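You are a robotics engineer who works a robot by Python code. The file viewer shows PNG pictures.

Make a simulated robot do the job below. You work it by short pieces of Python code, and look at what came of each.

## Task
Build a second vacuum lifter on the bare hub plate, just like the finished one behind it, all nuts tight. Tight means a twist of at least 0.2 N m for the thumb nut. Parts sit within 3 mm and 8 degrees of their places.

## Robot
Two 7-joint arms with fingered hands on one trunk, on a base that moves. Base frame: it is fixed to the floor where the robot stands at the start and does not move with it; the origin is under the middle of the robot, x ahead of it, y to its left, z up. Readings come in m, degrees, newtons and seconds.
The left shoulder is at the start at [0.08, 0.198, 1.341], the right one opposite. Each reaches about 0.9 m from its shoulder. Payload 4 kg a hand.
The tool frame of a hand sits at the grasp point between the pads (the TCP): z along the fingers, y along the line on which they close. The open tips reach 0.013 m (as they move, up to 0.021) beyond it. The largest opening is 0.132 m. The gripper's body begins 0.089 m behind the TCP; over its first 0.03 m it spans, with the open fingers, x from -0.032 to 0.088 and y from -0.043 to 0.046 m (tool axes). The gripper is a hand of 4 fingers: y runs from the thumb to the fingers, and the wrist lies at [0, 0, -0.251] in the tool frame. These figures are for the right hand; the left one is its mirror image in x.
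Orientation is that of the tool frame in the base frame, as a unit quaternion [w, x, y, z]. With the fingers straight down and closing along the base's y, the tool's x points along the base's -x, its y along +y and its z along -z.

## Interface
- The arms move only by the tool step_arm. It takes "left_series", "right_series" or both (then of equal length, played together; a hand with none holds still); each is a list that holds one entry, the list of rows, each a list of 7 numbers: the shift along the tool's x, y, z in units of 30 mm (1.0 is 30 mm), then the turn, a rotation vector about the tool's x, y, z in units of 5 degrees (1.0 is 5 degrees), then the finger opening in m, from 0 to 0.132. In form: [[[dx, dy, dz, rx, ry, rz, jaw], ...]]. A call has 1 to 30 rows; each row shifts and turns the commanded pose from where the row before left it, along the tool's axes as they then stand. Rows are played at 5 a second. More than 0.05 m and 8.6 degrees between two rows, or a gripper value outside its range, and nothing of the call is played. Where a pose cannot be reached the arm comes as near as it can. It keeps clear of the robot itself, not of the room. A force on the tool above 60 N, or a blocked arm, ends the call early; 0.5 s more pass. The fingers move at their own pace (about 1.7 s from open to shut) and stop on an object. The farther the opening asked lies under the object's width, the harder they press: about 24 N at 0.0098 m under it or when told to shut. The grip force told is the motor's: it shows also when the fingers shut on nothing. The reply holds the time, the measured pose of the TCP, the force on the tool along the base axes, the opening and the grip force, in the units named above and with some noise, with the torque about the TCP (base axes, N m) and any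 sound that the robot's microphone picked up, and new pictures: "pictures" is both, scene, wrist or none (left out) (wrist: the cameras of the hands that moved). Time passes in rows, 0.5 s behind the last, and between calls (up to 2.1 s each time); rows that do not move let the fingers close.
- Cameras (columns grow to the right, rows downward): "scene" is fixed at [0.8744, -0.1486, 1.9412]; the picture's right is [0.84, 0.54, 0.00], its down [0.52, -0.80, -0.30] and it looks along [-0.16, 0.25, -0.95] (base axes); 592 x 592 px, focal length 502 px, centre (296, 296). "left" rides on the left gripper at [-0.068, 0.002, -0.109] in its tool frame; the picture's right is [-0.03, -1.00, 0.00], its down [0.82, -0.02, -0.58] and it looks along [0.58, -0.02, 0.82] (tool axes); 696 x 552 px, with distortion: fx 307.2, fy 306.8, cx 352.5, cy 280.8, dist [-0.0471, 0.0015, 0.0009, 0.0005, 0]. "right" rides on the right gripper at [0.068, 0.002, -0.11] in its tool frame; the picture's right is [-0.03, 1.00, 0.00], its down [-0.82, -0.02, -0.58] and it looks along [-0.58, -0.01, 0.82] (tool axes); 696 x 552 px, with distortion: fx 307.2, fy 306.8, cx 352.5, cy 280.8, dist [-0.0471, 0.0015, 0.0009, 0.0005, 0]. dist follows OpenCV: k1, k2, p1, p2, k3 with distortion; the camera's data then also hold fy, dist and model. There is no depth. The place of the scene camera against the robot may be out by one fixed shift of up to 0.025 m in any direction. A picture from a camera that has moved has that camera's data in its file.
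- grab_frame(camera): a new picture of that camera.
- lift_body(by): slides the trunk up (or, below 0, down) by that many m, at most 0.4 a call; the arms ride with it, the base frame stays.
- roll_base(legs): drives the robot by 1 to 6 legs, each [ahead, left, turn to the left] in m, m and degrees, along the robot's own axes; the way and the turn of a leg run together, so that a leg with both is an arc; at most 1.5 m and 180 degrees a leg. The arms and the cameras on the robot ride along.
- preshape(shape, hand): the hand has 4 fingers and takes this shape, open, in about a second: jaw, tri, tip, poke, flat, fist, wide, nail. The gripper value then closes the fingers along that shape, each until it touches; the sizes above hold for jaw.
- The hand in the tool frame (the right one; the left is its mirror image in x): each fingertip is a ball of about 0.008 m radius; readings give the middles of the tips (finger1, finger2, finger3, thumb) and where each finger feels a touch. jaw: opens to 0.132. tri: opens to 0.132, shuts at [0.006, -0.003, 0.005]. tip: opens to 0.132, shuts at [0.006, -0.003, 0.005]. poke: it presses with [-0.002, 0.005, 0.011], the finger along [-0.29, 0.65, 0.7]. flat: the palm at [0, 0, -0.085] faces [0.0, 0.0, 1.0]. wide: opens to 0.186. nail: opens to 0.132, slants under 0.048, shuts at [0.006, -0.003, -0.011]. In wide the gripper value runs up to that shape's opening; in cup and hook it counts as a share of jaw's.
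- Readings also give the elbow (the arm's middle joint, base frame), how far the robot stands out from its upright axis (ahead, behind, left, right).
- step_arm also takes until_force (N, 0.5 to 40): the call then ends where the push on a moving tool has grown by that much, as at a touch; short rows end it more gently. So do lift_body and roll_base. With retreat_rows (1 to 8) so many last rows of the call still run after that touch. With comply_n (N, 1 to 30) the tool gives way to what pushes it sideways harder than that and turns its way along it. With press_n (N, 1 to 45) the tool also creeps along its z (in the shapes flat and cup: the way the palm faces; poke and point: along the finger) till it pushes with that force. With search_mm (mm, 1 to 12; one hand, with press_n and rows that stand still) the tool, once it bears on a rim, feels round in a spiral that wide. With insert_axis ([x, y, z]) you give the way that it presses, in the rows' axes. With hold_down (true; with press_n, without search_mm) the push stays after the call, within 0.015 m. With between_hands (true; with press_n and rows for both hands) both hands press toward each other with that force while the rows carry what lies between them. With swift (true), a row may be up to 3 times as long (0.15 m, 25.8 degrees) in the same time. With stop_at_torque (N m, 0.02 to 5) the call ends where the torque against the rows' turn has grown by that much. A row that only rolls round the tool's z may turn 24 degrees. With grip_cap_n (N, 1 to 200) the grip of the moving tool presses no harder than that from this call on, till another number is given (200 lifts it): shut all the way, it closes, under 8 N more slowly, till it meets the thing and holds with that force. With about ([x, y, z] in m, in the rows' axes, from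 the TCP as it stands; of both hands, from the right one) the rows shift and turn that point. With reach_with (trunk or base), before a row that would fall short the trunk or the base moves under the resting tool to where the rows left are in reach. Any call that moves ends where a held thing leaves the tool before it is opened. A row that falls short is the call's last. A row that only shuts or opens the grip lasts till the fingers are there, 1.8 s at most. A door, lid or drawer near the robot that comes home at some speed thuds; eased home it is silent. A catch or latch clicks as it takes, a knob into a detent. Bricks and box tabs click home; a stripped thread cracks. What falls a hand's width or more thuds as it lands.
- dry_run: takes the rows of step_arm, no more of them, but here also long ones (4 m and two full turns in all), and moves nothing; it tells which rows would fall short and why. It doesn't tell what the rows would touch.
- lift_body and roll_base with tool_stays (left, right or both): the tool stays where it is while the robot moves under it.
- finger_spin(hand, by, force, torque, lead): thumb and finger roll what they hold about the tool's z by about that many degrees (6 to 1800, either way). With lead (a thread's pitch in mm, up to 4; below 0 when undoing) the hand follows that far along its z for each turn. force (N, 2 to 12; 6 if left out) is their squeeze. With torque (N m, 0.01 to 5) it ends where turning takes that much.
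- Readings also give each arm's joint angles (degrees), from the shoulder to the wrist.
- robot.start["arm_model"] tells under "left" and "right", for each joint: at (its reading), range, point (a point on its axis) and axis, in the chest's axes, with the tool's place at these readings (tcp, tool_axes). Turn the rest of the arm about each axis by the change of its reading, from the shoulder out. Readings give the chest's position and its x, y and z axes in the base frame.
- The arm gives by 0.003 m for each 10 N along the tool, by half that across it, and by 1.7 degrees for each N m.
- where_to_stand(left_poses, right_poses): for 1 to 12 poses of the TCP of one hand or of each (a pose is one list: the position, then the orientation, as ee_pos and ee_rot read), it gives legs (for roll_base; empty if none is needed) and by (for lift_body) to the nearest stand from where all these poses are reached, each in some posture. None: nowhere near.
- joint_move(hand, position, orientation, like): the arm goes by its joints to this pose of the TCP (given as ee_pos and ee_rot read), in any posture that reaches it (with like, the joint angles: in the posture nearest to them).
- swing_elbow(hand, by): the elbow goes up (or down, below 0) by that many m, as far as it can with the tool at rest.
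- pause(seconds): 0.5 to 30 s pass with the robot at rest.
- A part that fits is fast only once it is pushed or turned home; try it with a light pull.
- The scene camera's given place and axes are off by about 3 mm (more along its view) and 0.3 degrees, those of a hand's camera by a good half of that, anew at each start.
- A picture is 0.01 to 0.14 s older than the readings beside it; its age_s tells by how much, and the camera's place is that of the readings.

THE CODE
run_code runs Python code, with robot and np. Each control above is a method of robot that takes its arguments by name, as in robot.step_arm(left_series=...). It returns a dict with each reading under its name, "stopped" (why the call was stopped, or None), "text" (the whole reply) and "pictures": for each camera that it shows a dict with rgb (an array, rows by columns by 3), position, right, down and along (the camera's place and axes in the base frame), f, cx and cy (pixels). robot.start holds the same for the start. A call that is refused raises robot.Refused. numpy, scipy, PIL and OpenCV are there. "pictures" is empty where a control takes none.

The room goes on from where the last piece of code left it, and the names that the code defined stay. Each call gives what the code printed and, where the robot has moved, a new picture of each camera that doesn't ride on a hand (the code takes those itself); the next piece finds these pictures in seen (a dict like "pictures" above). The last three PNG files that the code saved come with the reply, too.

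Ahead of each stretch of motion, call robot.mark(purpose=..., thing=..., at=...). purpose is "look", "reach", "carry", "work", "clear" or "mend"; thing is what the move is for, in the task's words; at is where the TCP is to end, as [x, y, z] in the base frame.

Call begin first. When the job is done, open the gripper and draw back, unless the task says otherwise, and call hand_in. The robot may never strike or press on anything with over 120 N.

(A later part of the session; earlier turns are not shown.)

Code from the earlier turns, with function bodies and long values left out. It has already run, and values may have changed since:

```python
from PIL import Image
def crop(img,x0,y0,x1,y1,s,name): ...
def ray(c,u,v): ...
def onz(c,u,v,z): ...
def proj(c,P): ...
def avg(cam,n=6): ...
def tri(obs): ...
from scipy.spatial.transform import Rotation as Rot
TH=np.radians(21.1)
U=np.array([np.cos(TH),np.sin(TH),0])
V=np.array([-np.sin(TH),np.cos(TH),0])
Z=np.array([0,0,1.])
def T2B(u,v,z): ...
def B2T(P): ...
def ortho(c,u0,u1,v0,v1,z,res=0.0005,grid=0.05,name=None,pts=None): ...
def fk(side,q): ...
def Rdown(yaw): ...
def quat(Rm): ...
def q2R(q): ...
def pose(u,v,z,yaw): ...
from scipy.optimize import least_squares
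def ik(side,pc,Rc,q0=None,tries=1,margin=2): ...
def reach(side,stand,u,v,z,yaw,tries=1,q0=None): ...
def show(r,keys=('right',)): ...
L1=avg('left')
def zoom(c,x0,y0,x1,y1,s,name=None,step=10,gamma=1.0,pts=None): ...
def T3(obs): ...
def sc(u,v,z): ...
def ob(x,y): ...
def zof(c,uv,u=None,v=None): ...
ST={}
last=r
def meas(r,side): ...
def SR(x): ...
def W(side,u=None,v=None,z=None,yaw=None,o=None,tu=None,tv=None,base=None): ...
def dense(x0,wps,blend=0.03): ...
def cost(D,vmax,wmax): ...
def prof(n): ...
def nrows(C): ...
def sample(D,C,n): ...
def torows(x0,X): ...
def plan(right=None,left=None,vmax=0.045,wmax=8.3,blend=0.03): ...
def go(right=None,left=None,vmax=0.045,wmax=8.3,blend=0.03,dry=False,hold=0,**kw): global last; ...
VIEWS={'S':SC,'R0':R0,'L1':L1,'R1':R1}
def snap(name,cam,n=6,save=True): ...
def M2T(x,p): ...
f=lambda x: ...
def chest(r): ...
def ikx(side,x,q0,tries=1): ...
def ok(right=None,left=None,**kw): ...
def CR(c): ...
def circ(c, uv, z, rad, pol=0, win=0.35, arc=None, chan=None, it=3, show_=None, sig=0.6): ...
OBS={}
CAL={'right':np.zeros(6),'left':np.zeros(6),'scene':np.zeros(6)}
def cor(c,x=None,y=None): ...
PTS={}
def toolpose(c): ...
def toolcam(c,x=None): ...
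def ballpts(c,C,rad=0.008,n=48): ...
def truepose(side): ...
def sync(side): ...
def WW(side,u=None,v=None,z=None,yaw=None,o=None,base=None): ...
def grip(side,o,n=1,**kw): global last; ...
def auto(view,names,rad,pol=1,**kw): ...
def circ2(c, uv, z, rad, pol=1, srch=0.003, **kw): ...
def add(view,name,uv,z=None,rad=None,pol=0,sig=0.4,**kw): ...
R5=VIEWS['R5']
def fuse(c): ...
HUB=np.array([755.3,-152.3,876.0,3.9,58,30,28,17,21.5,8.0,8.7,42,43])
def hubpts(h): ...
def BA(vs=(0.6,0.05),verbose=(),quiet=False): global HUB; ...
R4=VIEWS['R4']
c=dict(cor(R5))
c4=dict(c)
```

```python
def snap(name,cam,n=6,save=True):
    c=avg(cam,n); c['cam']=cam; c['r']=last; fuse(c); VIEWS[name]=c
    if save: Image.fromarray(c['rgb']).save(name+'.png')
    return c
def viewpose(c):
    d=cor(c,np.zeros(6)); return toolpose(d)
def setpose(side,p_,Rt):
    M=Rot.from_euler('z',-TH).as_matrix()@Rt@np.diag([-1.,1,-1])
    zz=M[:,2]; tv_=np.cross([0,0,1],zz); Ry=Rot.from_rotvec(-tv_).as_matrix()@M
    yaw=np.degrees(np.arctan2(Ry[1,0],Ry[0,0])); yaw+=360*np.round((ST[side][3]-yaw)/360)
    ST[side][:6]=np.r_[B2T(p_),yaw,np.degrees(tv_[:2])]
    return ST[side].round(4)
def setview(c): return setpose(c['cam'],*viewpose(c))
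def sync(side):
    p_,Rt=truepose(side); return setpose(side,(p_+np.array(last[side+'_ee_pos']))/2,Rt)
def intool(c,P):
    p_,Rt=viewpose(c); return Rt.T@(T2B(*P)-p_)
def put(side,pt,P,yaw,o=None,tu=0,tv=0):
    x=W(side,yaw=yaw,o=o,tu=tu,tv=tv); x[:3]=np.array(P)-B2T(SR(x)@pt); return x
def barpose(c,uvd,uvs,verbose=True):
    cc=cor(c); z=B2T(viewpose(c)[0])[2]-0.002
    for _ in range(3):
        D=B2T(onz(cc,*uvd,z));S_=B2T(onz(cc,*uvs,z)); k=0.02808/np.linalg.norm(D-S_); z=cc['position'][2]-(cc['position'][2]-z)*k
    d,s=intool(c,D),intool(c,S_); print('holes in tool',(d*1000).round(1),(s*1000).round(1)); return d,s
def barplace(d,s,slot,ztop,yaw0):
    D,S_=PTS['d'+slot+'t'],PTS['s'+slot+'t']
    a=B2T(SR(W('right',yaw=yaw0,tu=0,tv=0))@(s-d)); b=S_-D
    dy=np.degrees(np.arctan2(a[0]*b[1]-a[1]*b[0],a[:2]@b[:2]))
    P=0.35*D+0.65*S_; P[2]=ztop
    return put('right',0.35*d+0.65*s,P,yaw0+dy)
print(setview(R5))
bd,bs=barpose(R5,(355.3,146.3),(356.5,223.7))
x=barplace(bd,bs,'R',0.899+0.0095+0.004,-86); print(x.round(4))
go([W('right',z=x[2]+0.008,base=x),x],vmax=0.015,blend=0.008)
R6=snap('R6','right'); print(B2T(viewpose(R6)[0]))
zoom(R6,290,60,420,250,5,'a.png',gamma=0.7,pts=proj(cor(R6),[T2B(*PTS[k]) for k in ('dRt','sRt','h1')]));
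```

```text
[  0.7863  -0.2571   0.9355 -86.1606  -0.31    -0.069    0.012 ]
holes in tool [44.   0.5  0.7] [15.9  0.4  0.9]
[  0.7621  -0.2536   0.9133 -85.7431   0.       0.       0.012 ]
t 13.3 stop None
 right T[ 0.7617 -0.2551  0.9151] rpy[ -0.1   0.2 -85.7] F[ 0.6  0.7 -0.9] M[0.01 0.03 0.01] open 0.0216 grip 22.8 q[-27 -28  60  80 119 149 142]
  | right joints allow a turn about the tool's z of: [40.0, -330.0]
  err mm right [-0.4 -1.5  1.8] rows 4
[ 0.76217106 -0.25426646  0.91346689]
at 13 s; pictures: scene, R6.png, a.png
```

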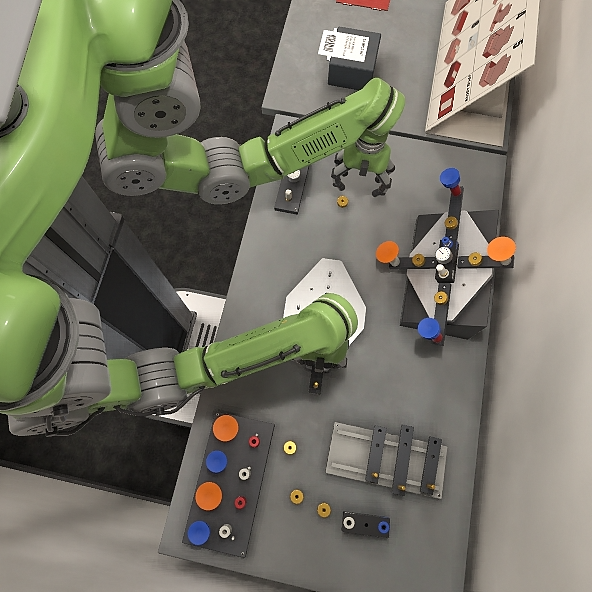

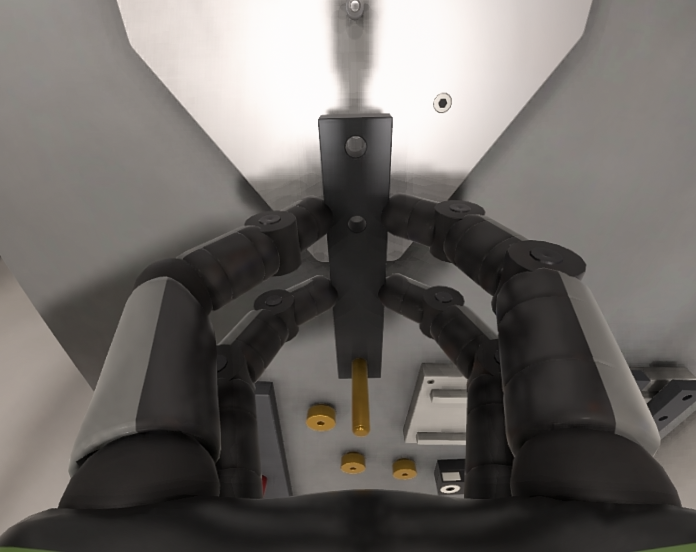

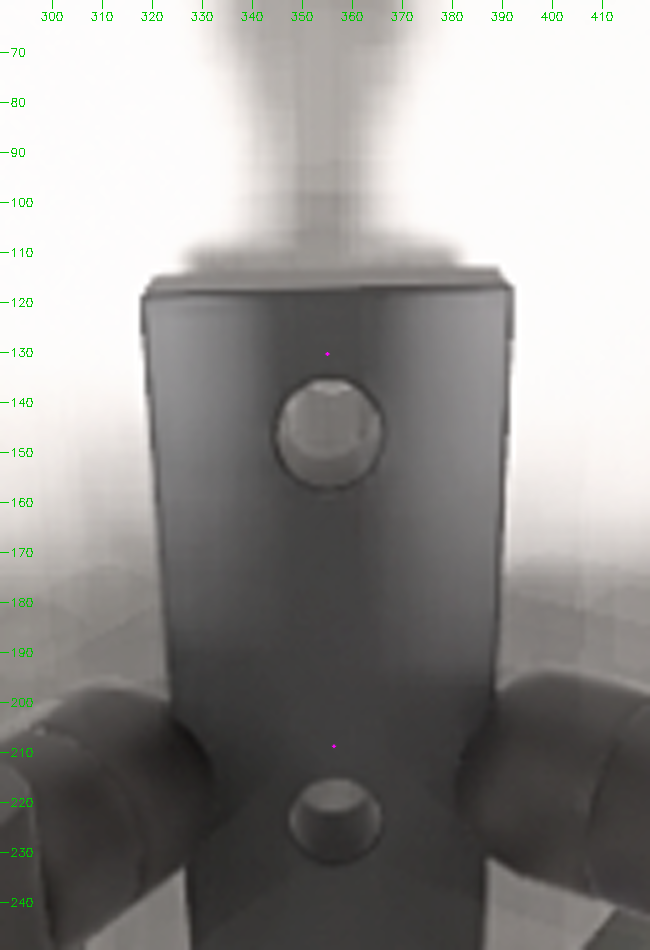

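```python
def loc(view,vs=(0.6,0.05)):
    c=VIEWS[view]; I=[(PTS[p],OBS[v,p][0],OBS[v,p][1],p) for v,p in OBS if v==view and p in PTS]
    P=np.array([T2B(*a[0]) for a in I]); b=np.array([a[1] for a in I]); sg=np.array([a[2] for a in I])[:,None]
    f=lambda y: np.r_[((proj(cor(c,None,y),P)-b)/sg).ravel(),y/([vs[0]]*3+[vs[1]]*3)]
    s=least_squares(f,np.zeros(6),loss='soft_l1',f_scale=2.0); c['dv']=s.x
    print(view,'dv',s.x.round(2),{a[3]:e.round(1).tolist() for a,e in zip(I,proj(cor(c),P)-b)})
auto('R6',['h1'],0.0017,sig=0.2); auto('R6',['bRt'],0.0017,-1,sig=0.3,srch=0.002); auto('R6',['N1','N3'],0.003); auto('R6',['Bw'],0.0045)
BA(quiet=True)
print(setview(R6))
x=barplace(bd,bs,'R',0.899+0.0095+0.004,-86); print(x.round(4),((x-ST['right'])[:3]*1000).round(2))
```

```text
R6 h1 [442.3 102.8] [ 0.7951 -0.1983] d 3.4 rms 0.03 good 1.00
R6 bRt [354.5   5.5] [ 0.7571 -0.1698] d 2.9 rms 0.03 good 1.00
R6 N1 [320.2 422.9] [ 0.7419 -0.4433] d 5.9 rms 0.13 good 1.00
R6 N3 [404.4 474.2] [ 0.8308 -0.5427] d 5.8 rms 0.17 good 1.00
R6 Bw [449.7 488.6] [ 0.8807 -0.5534] d 8.6 rms 0.06 good 1.00
right [-2.08  0.29  3.36 -0.07  0.07  0.07] sd [0.6  1.02 1.42 0.08 0.11 0.09]
HUB [ 755.42 -152.73  876.55    4.01   57.24   30.     28.08   17.1    22.54    7.98    8.92   36.04   48.25]
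R6 rms 0.06 dv [-0.3   0.1  -0.24 -0.    0.   -0.01] []
[  0.7619  -0.2542   0.9137 -85.6874   0.2077   0.1202   0.012 ]
[  0.7621  -0.2538   0.9133 -85.7684   0.       0.       0.012 ] [ 0.26  0.48 -0.42]
at 13 s; pictures: none, as the robot has not moved
```

```python
go([W('right',z=0.911,base=x),W('right',z=0.886,base=x)],vmax=0.004,blend=0.002,until_force=6)
print(sync('right'),last.get('right_touch'))
R7=snap('R7','right',save=False); zoom(R7,200,0,520,330,3,'a.png',20,gamma=0.7);
L3=snap('L3','left',save=False); zoom(L3,230,350,480,470,4,'b.png',20);
```

```text
t 15.3 stop None
 right T[ 0.763  -0.2536  0.8878] rpy[  0.    0.  -85.7] F[-0.3  0.3  4.3] M[ 0.02  0.02 -0.02] open 0.0216 grip 23.0 q[-27 -25  53  82 124 143 147]
  | right joints allow a turn about the tool's z of: [40.0, -330.0]
  err mm right [0.8 0.2 1.8] rows 9
[  0.7628  -0.2534   0.8873 -85.6735   0.0898   0.0593   0.012 ] [[0.0182, 0.0118, 0.0057], [-0.0178, 0.0119, 0.0046], [-0.0187, -0.0128, 0.0051], [0.0179, -0.0123, 0.0042]]
at 15 s; pictures: scene, a.png, b.png
```

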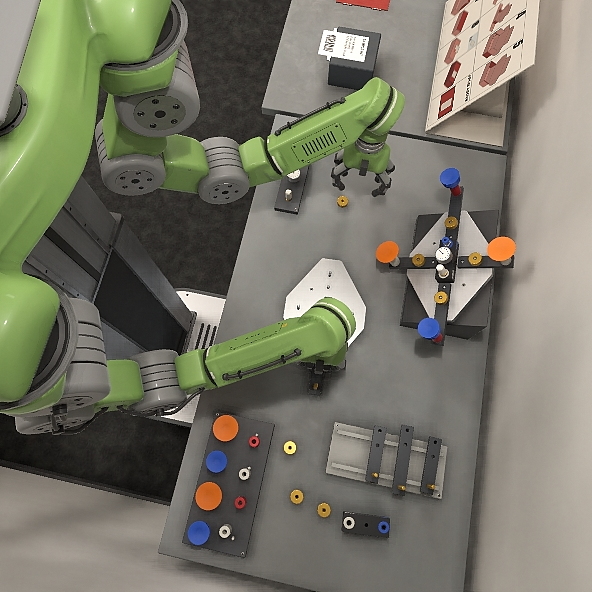

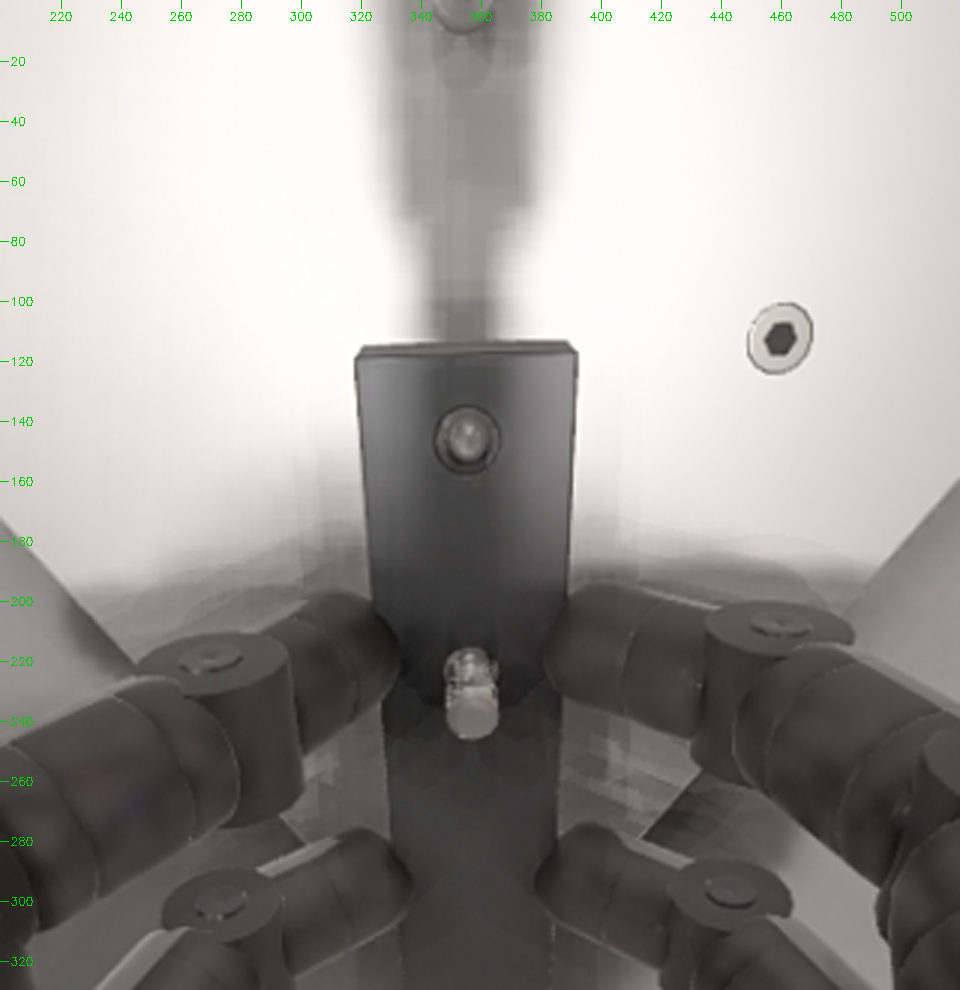

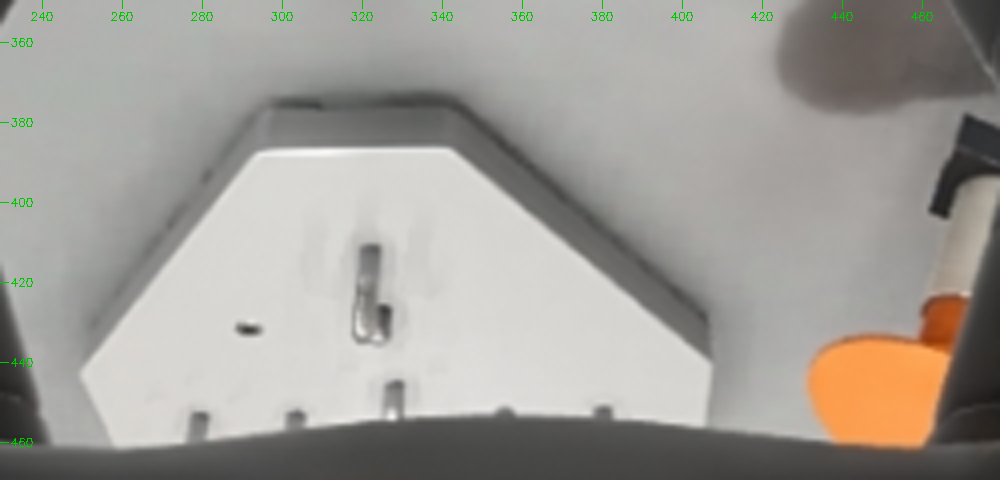

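```python
robot.mark(purpose='clear',thing='first long arm',at=list(T2B(0.7628,-0.2534,0.95)))
go([W('right',z=ST['right'][2]+0.0015,o=0.035)],vmax=0.004)
robot.mark(purpose='reach',thing='first short arm',at=list(T2B(0.909,-0.42,0.8955)))
wp=[WW('right',z=0.96,o=0.036),WW('right',0.909,-0.42,0.955,-90,0.036),WW('right',0.909,-0.42,0.925,-90,0.036)]
if ok(wp): go(wp); R8=snap('R8','right')
```

```text
t 17.2 stop None
 right T[ 0.763  -0.2538  0.8887] rpy[  0.    0.2 -85.7] F[-1.1 -0.   4.7] M[0.02 0.02 0.03] open 0.0368 grip 0.0 q[-27 -25  53  82 124 143 147]
  | right joints allow a turn about the tool's z of: [40.0, -330.0]
  err mm right [ 0.2 -0.4 -0.1] rows 2
9 ['every row is in reach']
t 19.5 stop None
 right T[ 0.91   -0.4216  0.9239] rpy[  0.1  -0.1 -89.9] F[ 0.7 -0.3  0.4] M[ 0.01 -0.01  0.01] open 0.0362 grip 0.1 q[  2  -2  54  57 128 138 126]
  | right joints allow a turn about the tool's z of: [60.0, -310.0]
  err mm right [ 1.  -1.6 -1.1] rows 9
at 20 s; pictures: scene, R8.png
```

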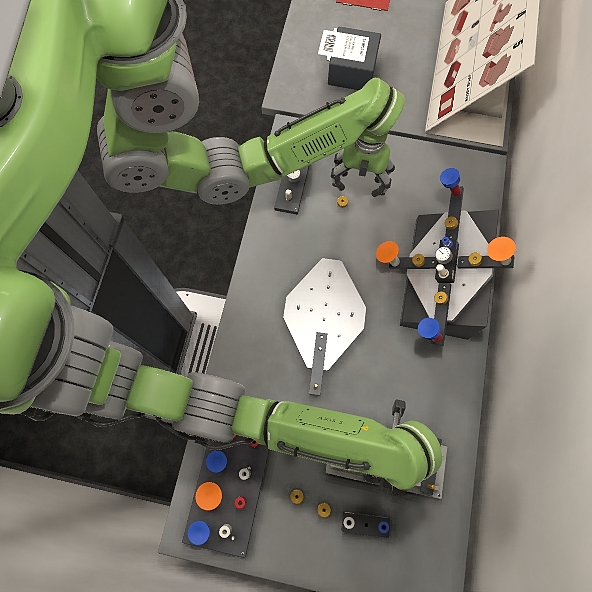

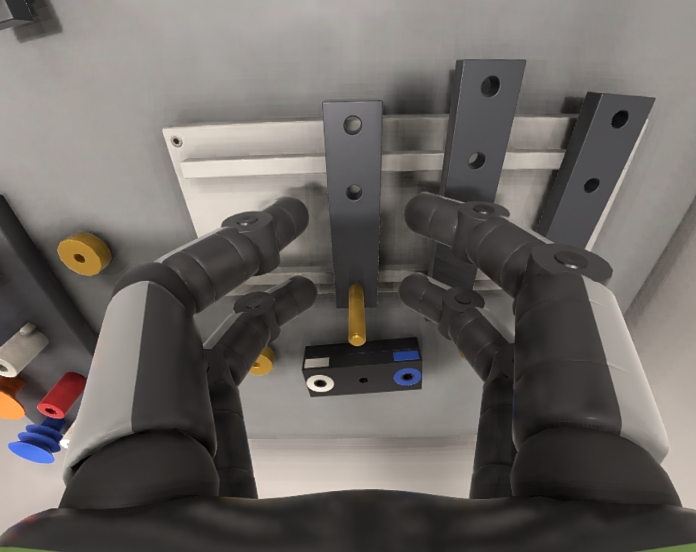

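```python
add('R8','A2d_',(352.5,124.5),0.8925,0.0036,1,sig=0.3); add('R8','A2s_',(353.5,191.5),0.8925,0.0036,1,sig=0.3)
auto('R8',['A3d','A3s','A4d','A4s'],0.0036,sig=0.3); auto('R8',['N1'],0.003); auto('R8',['Bm'],0.003);auto('R8',['Bw'],0.0045); auto('R8',['rk'],0.0014)
add('R8','Bb',(407.5,377),0.885,0.0045,1,chan=(0,0,1)); add('S','Bb',(383.5,526.8),sig=0.5)
add('R8','SR2',(50.5,411),0.906,0.0042,1,chan=(1,0,0)); add('S','SR2',(239.7,502.4),sig=0.5); add('R0','SR2',(274.5,494),sig=0.7)
add('R7','h1',(459.5,112.5),0.8767,0.0017,1,sig=0.3)
BA(quiet=True,verbose=('A3','A4','B','SR','N'))
c=cor(R8); D=B2T(onz(c,*OBS['R8','A2d_'][0],PTS['A3d'][2])); S_=B2T(onz(c,*OBS['R8','A2s_'][0],PTS['A3d'][2])); print(D,S_,np.linalg.norm(D-S_))
def bargrip(D,S_,yaw0,off=0.016):
    e=(S_-D); e[2]=0; e/=np.linalg.norm(e); P=S_+e*off
    return WW('right',P[0],P[1],D[2]+0.0022,yaw0+np.degrees(np.arctan2(e[0],-e[1])),0.035)
print(setview(R8)); x=bargrip(D,S_,-90); print(x)
go([W('right',z=0.91,base=x),x],vmax=0.015)
print(sync('right'))
grip('right',0.012); print(last.get('right_touch'))
```

```text
R8 A2d_ [352.4 124.7] [ 0.91   -0.3746] d 7.7 rms 0.06 good 1.00
R8 A2s_ [353.7 191.7] [ 0.9099 -0.4029] d 7.5 rms 0.05 good 0.88
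R8 A3d [489.9  86. ] [ 0.9635 -0.3614] d 7.2 rms 0.02 good 1.00
R8 A3s [476.  160.1] [ 0.9634 -0.3896] d 7.4 rms 0.06 good 0.73
R8 A4d [619.4 118.9] [ 1.0215 -0.3729] d 6.9 rms 0.05 good 1.00
R8 A4s [591.1 184.9] [ 1.0201 -0.4011] d 6.9 rms 0.06 good 1.00
R8 N1 [ 79.1 257.9] [ 0.7415 -0.4429] d 6.3 rms 0.05 good 1.00
R8 Bm [363.1 379.9] [ 0.9135 -0.5509] d 6.3 rms 0.07 good 1.00
R8 Bw [319.8 383.1] [ 0.8804 -0.5535] d 9.2 rms 0.09 good 1.00
R8 rk [175.8 140.7] [ 0.8257 -0.3805] d 2.5 rms 0.02 good 1.00
R8 Bb [407.2 376.5] [ 0.9469 -0.5486] d 8.6 rms 0.14 good 1.00
R8 SR2 [ 50.2 410.7] [ 0.6708 -0.5602] d 8.1 rms 0.12 good 0.96
R7 h1 [459.8 112.6] [ 0.7954 -0.1984] d 3.5 rms 0.03 good 1.00
right [-2.1   0.4   3.54 -0.08  0.09  0.06] sd [0.58 1.03 1.44 0.08 0.1  0.08]
HUB [ 755.55 -152.89  876.77    4.02   57.19   29.97   28.06   17.12   22.5     7.99    8.91   36.     48.21]
R8 rms 0.09 dv [ 0.15  0.63  0.47 -0.   -0.01 -0.  ] []
A3d [ 0.9634 -0.3624  0.8941] [0.7 0.6 1.8]
A3s [ 0.9632 -0.3904  0.8942] [0.7 0.6 1.8]
A4d [ 1.0211 -0.3738  0.8936] [1.1 0.6 2. ]
A4s [ 1.0198 -0.4019  0.8937] [1.  0.7 2. ]
N1 [ 0.7418 -0.4439  0.8761] [0.5 0.5 1.8]
SR1 [ 0.6711 -0.4476  0.9063] [0.5 0.5 1.8]
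N3 [ 0.8308 -0.5429  0.8761] [0.5 0.9 1.9]
Bw [ 0.8806 -0.5539  0.8861] [0.5 0.9 1.9]
Bm [ 0.9136 -0.5511  0.8859] [0.6 1.  1.9]
N4 [0.7439 0.121  0.8763] [0.6 0.8 1.9]
Bb [ 0.9468 -0.5479  0.8862] [0.7 1.3 2. ]
SR2 [ 0.6714 -0.561   0.9062] [0.9 0.8 1.8]
[ 0.91012083 -0.37533099  0.89409617] [ 0.90999437 -0.40330177  0.89409617] 0.02797106324831175
[  0.9105  -0.4216   0.9237 -90.0504  -0.0891  -0.0795   0.036 ]
[  0.90992203  -0.41930161   0.89629617 -90.25904561   0.           0.           0.035     ]
t 20.3 stop None
 right T[ 0.9086 -0.4183  0.8978] rpy[  0.1  -0.2 -89.9] F[-0.3 -0.4 -0.5] M[-0.   -0.03  0.  ] open 0.0346 grip 0.0 q[  1  -2  49  59 130 134 129]
  | right joints allow a turn about the tool's z of: [50.0, -320.0]
  err mm right [-1.3  1.   1.5] rows 2
[  0.909   -0.4184   0.8969 -90.0604  -0.2153  -0.0831   0.035 ]
t 21.5 stop None
 right T[ 0.9086 -0.4184  0.8974] rpy[  0.1  -0.2 -89.9] F[ 0.4 -0.1 -0.3] M[-0.01 -0.01  0.02] open 0.0184 grip 15.8 q[  1  -2  49  59 130 134 129]
  | right joints allow a turn about the tool's z of: [50.0, -320.0]
[[0.0183, 0.0126, 0.0053], [-0.0181, 0.0128, 0.0051], [-0.0177, -0.0109, 0.0044], [0.0182, -0.011, 0.005]]
at 22 s; pictures: scene
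```

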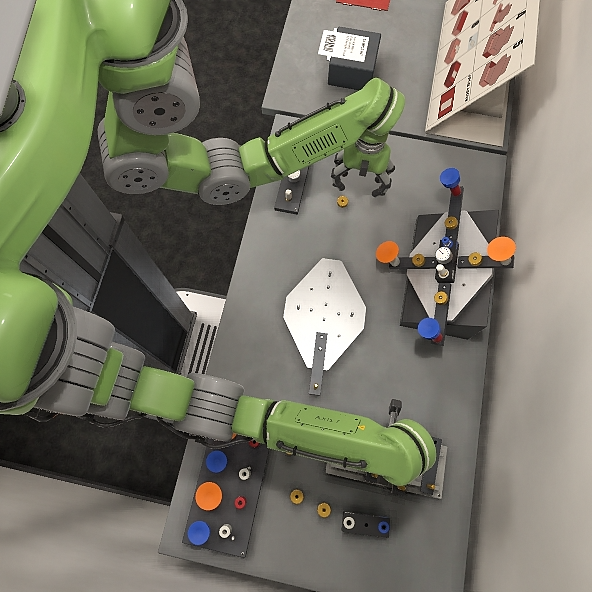

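```python
R9=snap('R9','right',save=False); print(last['right_fingertips'])
Image.fromarray(np.hstack([zoom(R4,270,105,440,400,3,gamma=0.6,step=20),zoom(R9,270,105,440,400,3,gamma=0.6,step=20)])).save('a.png')
```

```text
[[0.0179, 0.0183, 0.0054], [-0.0187, 0.0177, 0.0054], [-0.0177, -0.0165, 0.0053], [0.0182, -0.0157, 0.0047]]
at 22 s; pictures: a.png
```

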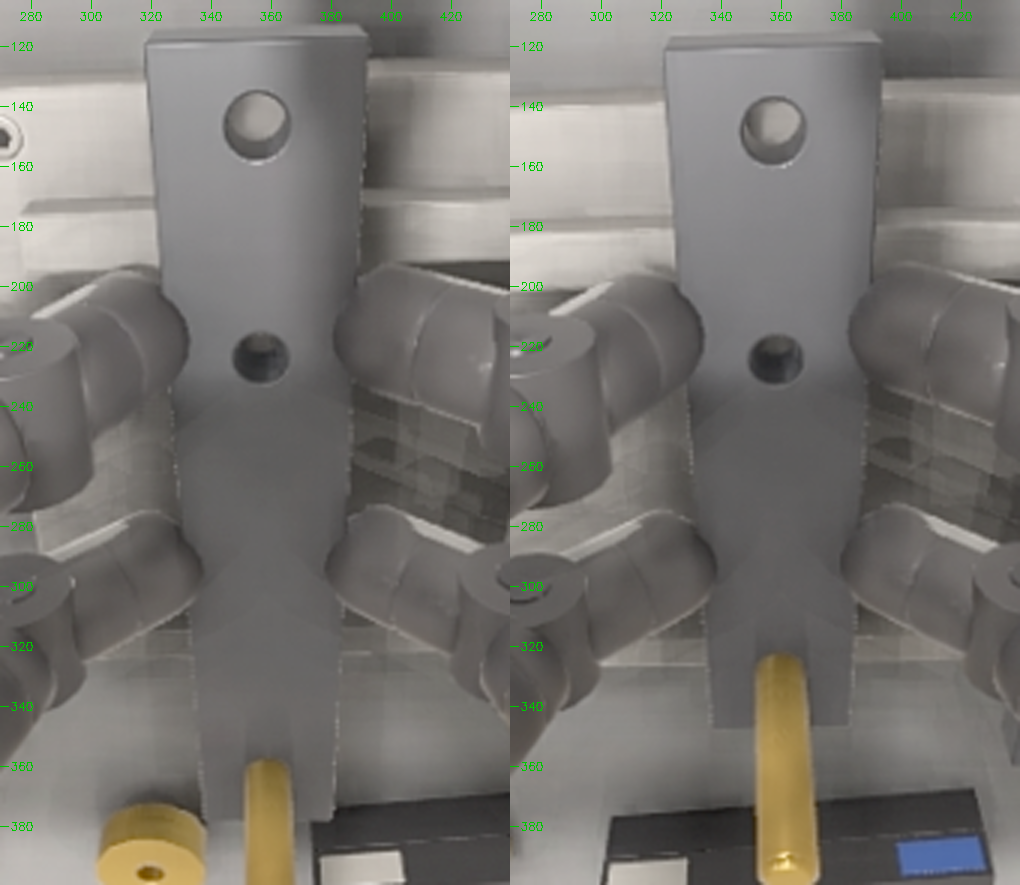

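```python
robot.mark(purpose='carry',thing='first short arm',at=list(T2B(0.8295,-0.1477,0.888)))
wp=[WW('right',z=0.965,yaw=-88,o=0.011),WW('right',0.835,-0.23,0.95,-10,0.011),WW('right',0.831,-0.173,0.932,4,0.011)]
if ok(wp): go(wp); R10=snap('R10','right'); zoom(R10,300,0,520,240,4,'a.png',gamma=0.8,pts=proj(cor(R10),[T2B(*PTS[k]) for k in ('dFt','sFt','h1','bLt','bRt')]))
```

```text
15 ['every row is in reach']
t 25.8 stop None
 right T[ 0.83   -0.174   0.9313] rpy[0.4 0.2 3.6] F[-0.3 -0.5  0.4] M[-0.03 -0.03  0.02] open 0.0185 grip 18.0 q[-32  -8  65  51 129 136  68]
  | right joints allow a turn about the tool's z of: [120.0, -250.0]
  err mm right [-1.  -1.  -0.7] rows 15
at 26 s; pictures: scene, R10.png, a.png
```

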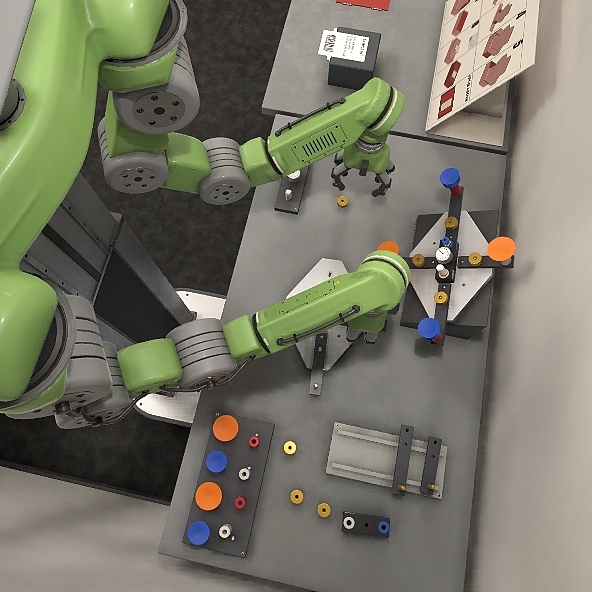

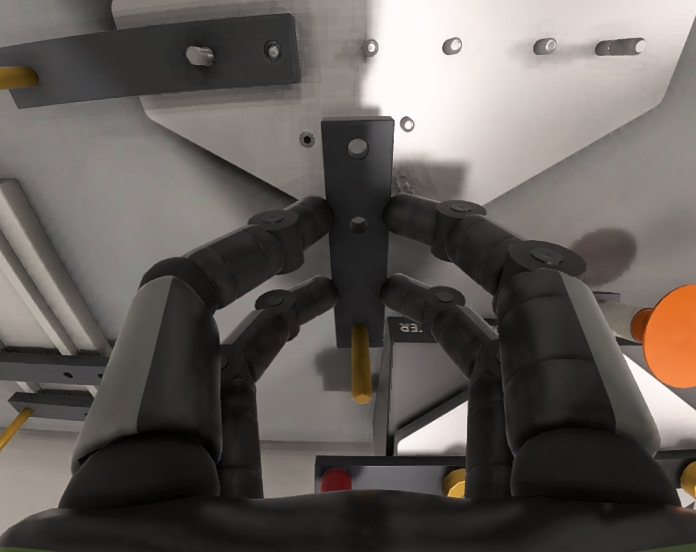

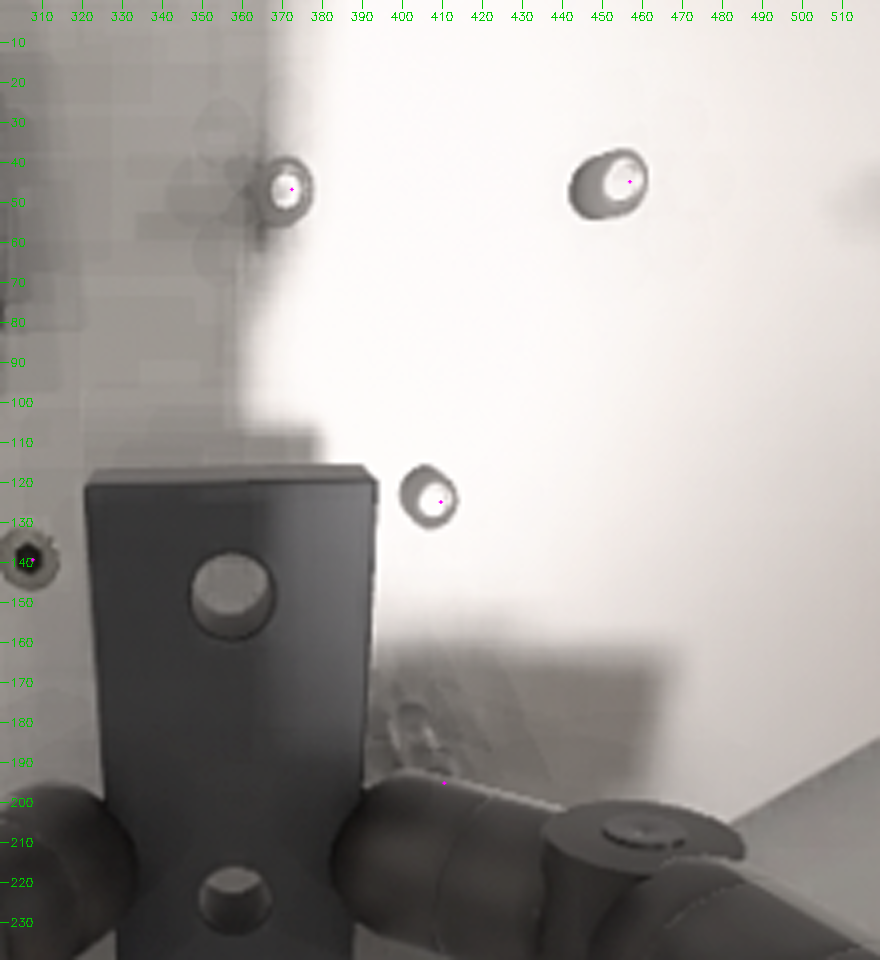

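```python
auto('R10',['bRt','bLt','dFt','dLt','dRt'],0.0018,-1,sig=0.3,srch=0.0015); auto('R10',['sLt'],0.002,-1,sig=0.5,srch=0.0015); auto('R10',['h1'],0.0017,sig=0.25)
BA(quiet=True)
def holes_px(c,uvd,uvs):
    cc=cor(c); z=B2T(viewpose(c)[0])[2]-0.002
    out=[circ(cc,uv,z,0.0037,1,win=0.15) for uv in (uvd,uvs)]; print([(o[0].round(1),round(o[2]*2000,1),round(o[3],2),o[4]) for o in out]); return out[0][0],out[1][0]
cc=dict(R10); cc['rgb']=R9['rgb']; holes_px(cc,(357.5,148),(358.3,224.3))
print(setview(R10))
bd,bs=barpose(R10,(357.4,148.1),(358.1,224.1))
x=barplace(bd,bs,'F',PTS['sFt'][2]+0.0095+0.004,4); print(x.round(4))
go([W('right',z=x[2]+0.008,base=x),x],vmax=0.015,blend=0.008)
R11=snap('R11','right',save=False)
auto('R11',['bRt','bLt','dLt','dRt'],0.0018,-1,sig=0.3,srch=0.002); auto('R11',['h1'],0.0017,sig=0.25); loc('R11')
print(setview(R11)); x=barplace(bd,bs,'F',PTS['sFt'][2]+0.0095+0.004,4); print(((x-ST['right'])[:3]*1000).round(2),(x-ST['right'])[3:6])
zoom(R11,180,0,620,260,2,'a.png',20,gamma=0.8,pts=proj(cor(R11),[T2B(*PTS[k]) for k in ('dFt','sFt','h1','bLt','bRt','dRt','dLt')]));
```

```text
R10 bRt [371.   47.3] [ 0.757  -0.1705] d 2.8 rms 0.02 good 1.00
R10 bLt [455.1  44.5] [ 0.7543 -0.1366] d 3.6 rms 0.06 good 0.98
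R10 dFt [408.1 124.6] [ 0.7853 -0.1515] d 3.4 rms 0.03 good 1.00
R10 dLt [550.1  45. ] [ 0.7516 -0.0967] d 3.9 rms 0.06 good 1.00
R10 dRt [273.1  51.3] [ 0.7595 -0.2104] d 3.8 rms 0.06 good 1.00
R10 sLt [640.   45.8] [ 0.7498 -0.0689] d 3.8 rms 0.03 good 0.71
R10 h1 [306.7 139.3] [ 0.7948 -0.1989] d 3.4 rms 0.02 good 1.00
right [-1.96  0.53  3.52 -0.09  0.08  0.06] sd [0.44 1.   1.4  0.08 0.09 0.08]
HUB [ 755.7  -153.08  876.73    3.99   57.14   29.92   28.08   17.07   22.41    8.01    8.98   36.04   48.14]
R10 rms 0.20 dv [ 0.23  0.18 -0.25 -0.    0.    0.01] []
[(array([357.3, 148.1]), np.float64(7.5), np.float64(0.06), np.float64(1.0)), (array([358.3, 224.5]), np.float64(7.1), np.float64(0.05), np.float64(1.0))]
[ 0.8304 -0.1736  0.9313  3.6204  0.2569  0.1651  0.011 ]
holes in tool [42.6  1.2  2.6] [14.5  1.1  2.6]
[ 0.8281 -0.149   0.9152  4.364   0.      0.      0.011 ]
t 27.0 stop None
 right T[ 0.8301 -0.149   0.9164] rpy[-0.4 -0.   4.4] F[-0.3  0.1 -0.9] M[-0.01  0.03 -0.01] open 0.0185 grip 17.7 q[-35  -4  59  51 130 134  71]
  | right joints allow a turn about the tool's z of: [120.0, -250.0]
  err mm right [ 2.  -0.   1.2] rows 4
R11 bRt [310.6  40.8] [ 0.7566 -0.1698] d 3.6 rms 0.08 good 0.90
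R11 bLt [404.1  39.4] [ 0.7545 -0.136 ] d 3.4 rms 0.10 good 1.00
R11 dLt [512.8  40.2] [ 0.7516 -0.0959] d 3.9 rms 0.06 good 1.00
R11 dRt [201.6  47. ] [ 0.7597 -0.2105] d 4.1 rms 0.05 good 1.00
R11 h1 [250.4 143.2] [ 0.7952 -0.1987] d 3.4 rms 0.03 good 1.00
R11 dv [-0.05 -0.25  0.43  0.    0.01  0.02] {'bRt': [-1.1, 0.6], 'bLt': [0.0, -0.1], 'dLt': [0.2, -0.0], 'dRt': [0.6, -0.2], 'h1': [-0.1, -0.2]}
[ 0.83   -0.1491  0.9161  4.4039 -0.3232 -0.113   0.011 ]
[-1.81  0.12 -0.89] [-0.03987687  0.32319451  0.11297903]
at 27 s; pictures: scene, a.png
```

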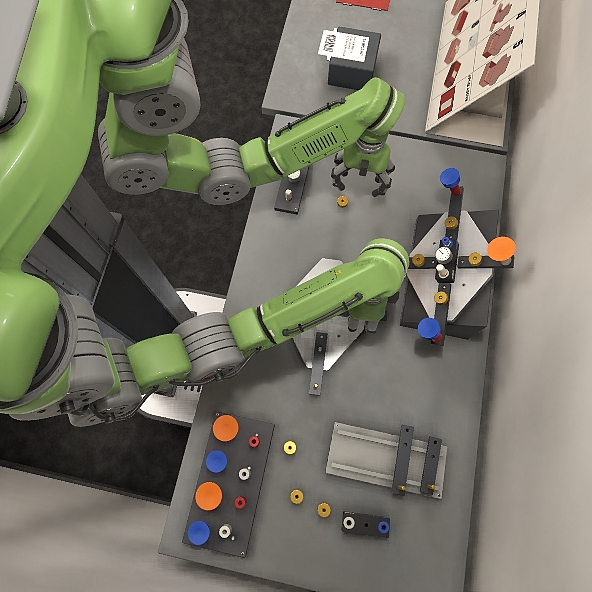

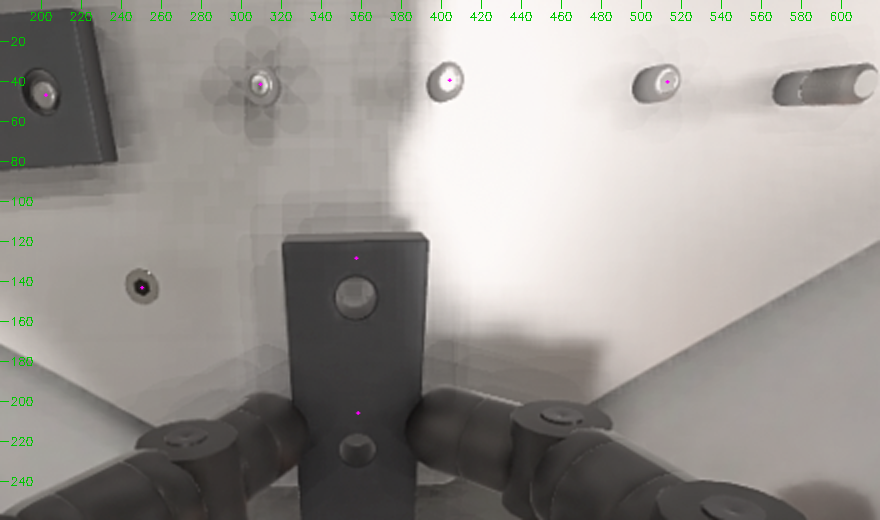

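```python
go([W('right',z=x[2]-0.001,base=x),W('right',z=0.8875,base=x)],vmax=0.004,blend=0.001,until_force=6)
print(sync('right'),last.get('right_touch'))
R12=snap('R12','right',save=False); zoom(R12,180,0,560,330,3,'a.png',20,gamma=0.6);
```

```text
t 29.3 stop stopped in row 9 (right hand): the force on the tool changed by as much as was asked; the commanded pose now lies on the row's line, as far along as the tool got
 right T[ 0.8268 -0.1492  0.8971] rpy[ 0.2 -0.1  4.3] F[ 2.8 -0.1  0.5] M[ 0.04 -0.04  0.  ] open 0.0193 grip 19.3 q[-35  -4  55  52 133 131  74]
  | right joints allow a turn about the tool's z of: [110.0, -260.0] | stopped in row 9 (right hand): the force on the tool changed by as much as was asked; the commanded pose now lies on the row's line, as far along as the tool got
  err mm right [0. 0. 0.] rows 10
[ 0.827  -0.1491  0.8966  4.2742  0.2225  0.101   0.011 ] [[0.0184, 0.0134, 0.0047], [-0.0185, 0.0132, 0.0036], [-0.0176, -0.0105, 0.0035], [0.0183, -0.0117, 0.0055]]
at 29 s; pictures: scene, a.png
```

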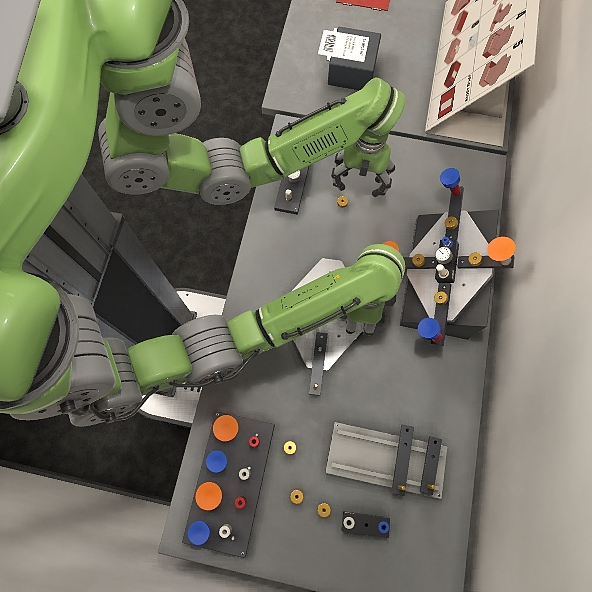

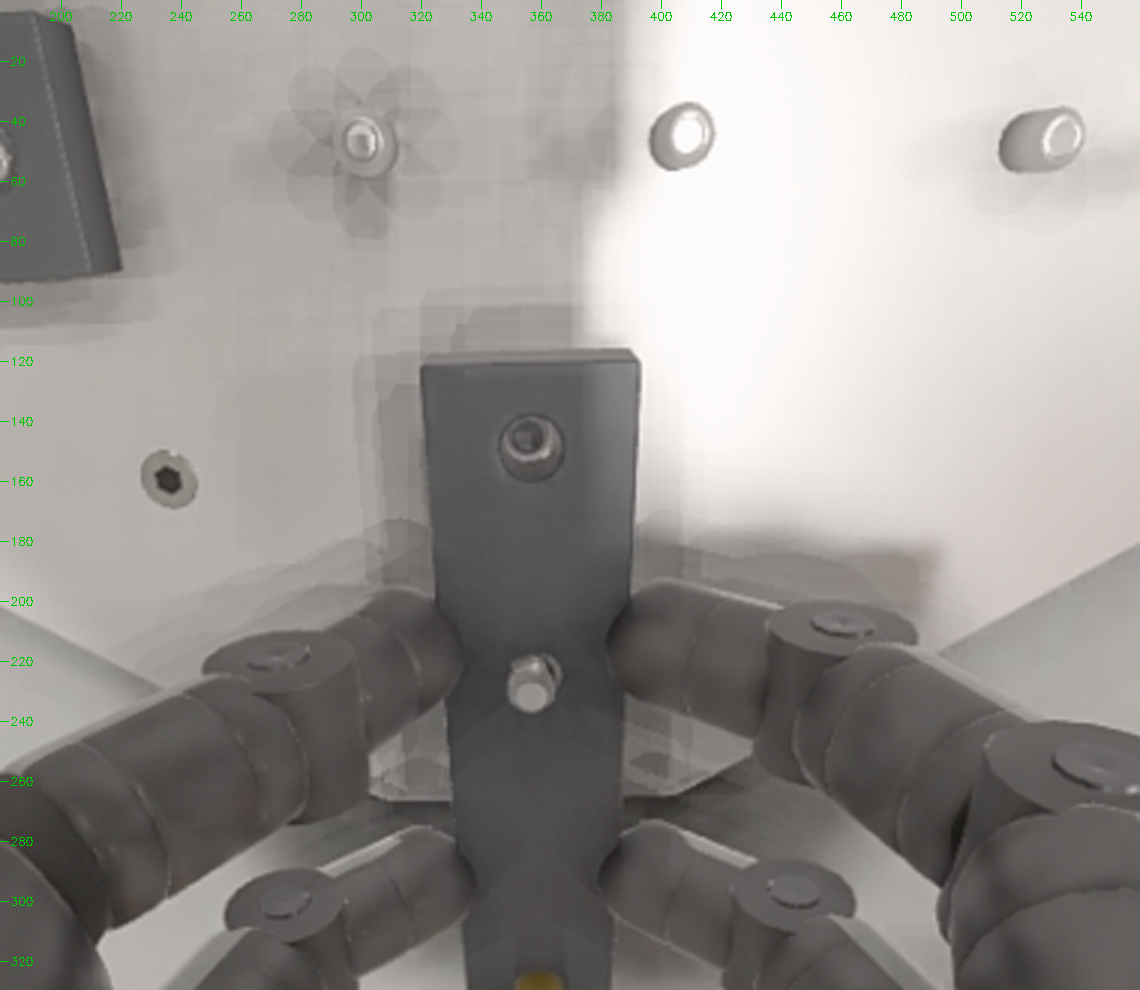

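```python
s_=ST['right']
go([W('right',s_[0]+0.0008,s_[1]-0.0002,s_[2]-0.002),W('right',s_[0]+0.0008,s_[1]-0.0002,0.8875)],vmax=0.004,blend=0.001,until_force=6)
print(sync('right'),last.get('right_touch'))
R12=snap('R12','right',save=False); zoom(R12,180,0,560,330,3,'a.png',20,gamma=0.6);
```

```text
t 30.4 stop stopped in row 3 (right hand): the force on the tool changed by as much as was asked; the commanded pose now lies on the row's line, as far along as the tool got
 right T[ 0.828  -0.1486  0.8954] rpy[0.3 0.3 4.3] F[-0.3 -0.7 -0.3] M[-0.01 -0.02  0.01] open 0.0192 grip 18.8 q[-35  -3  55  52 133 131  74]
  | right joints allow a turn about the tool's z of: [110.0, -260.0] | stopped in row 3 (right hand): the force on the tool changed by as much as was asked; the commanded pose now lies on the row's line, as far along as the tool got
  err mm right [0. 0. 0.] rows 4
[ 0.8283 -0.1494  0.8955  4.4273  0.1691  0.1811  0.011 ] [[0.0178, 0.0133, 0.0042], [-0.0176, 0.0126, 0.0049], [-0.0183, -0.0108, 0.0048], [0.0177, -0.0103, 0.0049]]
at 30 s; pictures: scene, a.png
```

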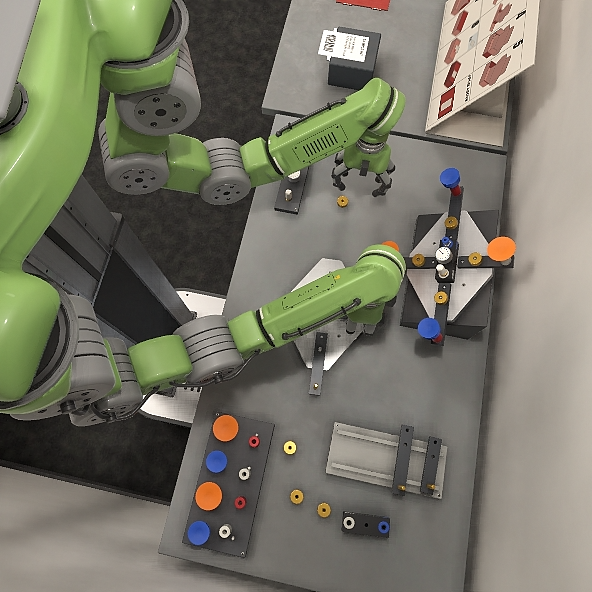

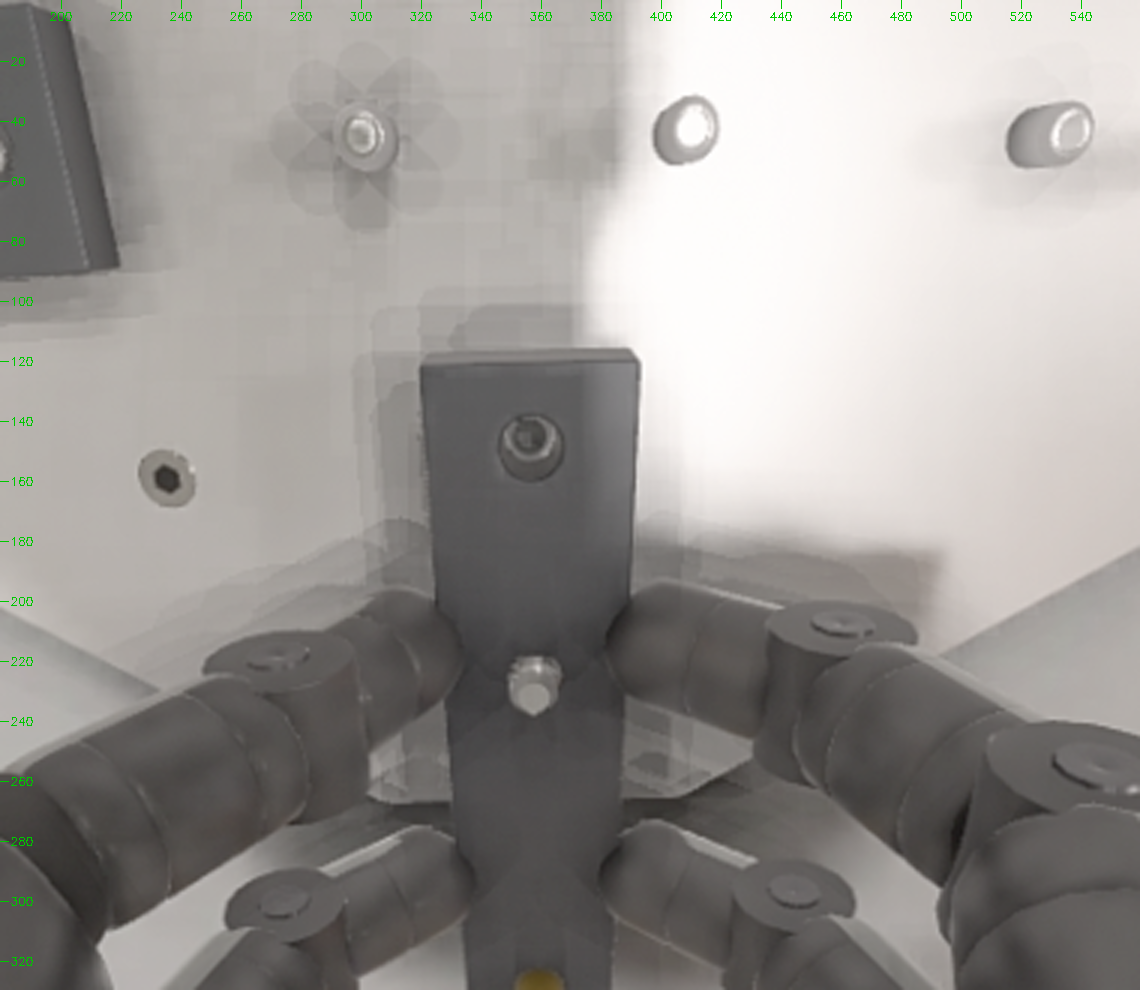

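```python
go([W('right',z=0.888)],vmax=0.003,until_force=9)
print(sync('right'),last.get('right_touch'))
R12=snap('R12','right',save=False); zoom(R12,180,0,560,330,3,'a.png',20,gamma=0.6);
```

```text
t 31.6 stop None
 right T[ 0.8276 -0.1474  0.8889] rpy[0.3 0.2 4.3] F[ 0.4 -1.4 -0.1] M[-0.01  0.    0.01] open 0.0188 grip 18.8 q[-35  -3  54  52 134 129  75]
  | right joints allow a turn about the tool's z of: [100.0, -260.0]
  err mm right [-0.7  2.   0.9] rows 4
[ 0.8282 -0.1479  0.8883  4.4332  0.1578  0.0592  0.011 ] [[0.0178, 0.0129, 0.0047], [-0.0176, 0.0128, 0.0044], [-0.0183, -0.0108, 0.0053], [0.0177, -0.0115, 0.0051]]
at 32 s; pictures: scene, a.png
```

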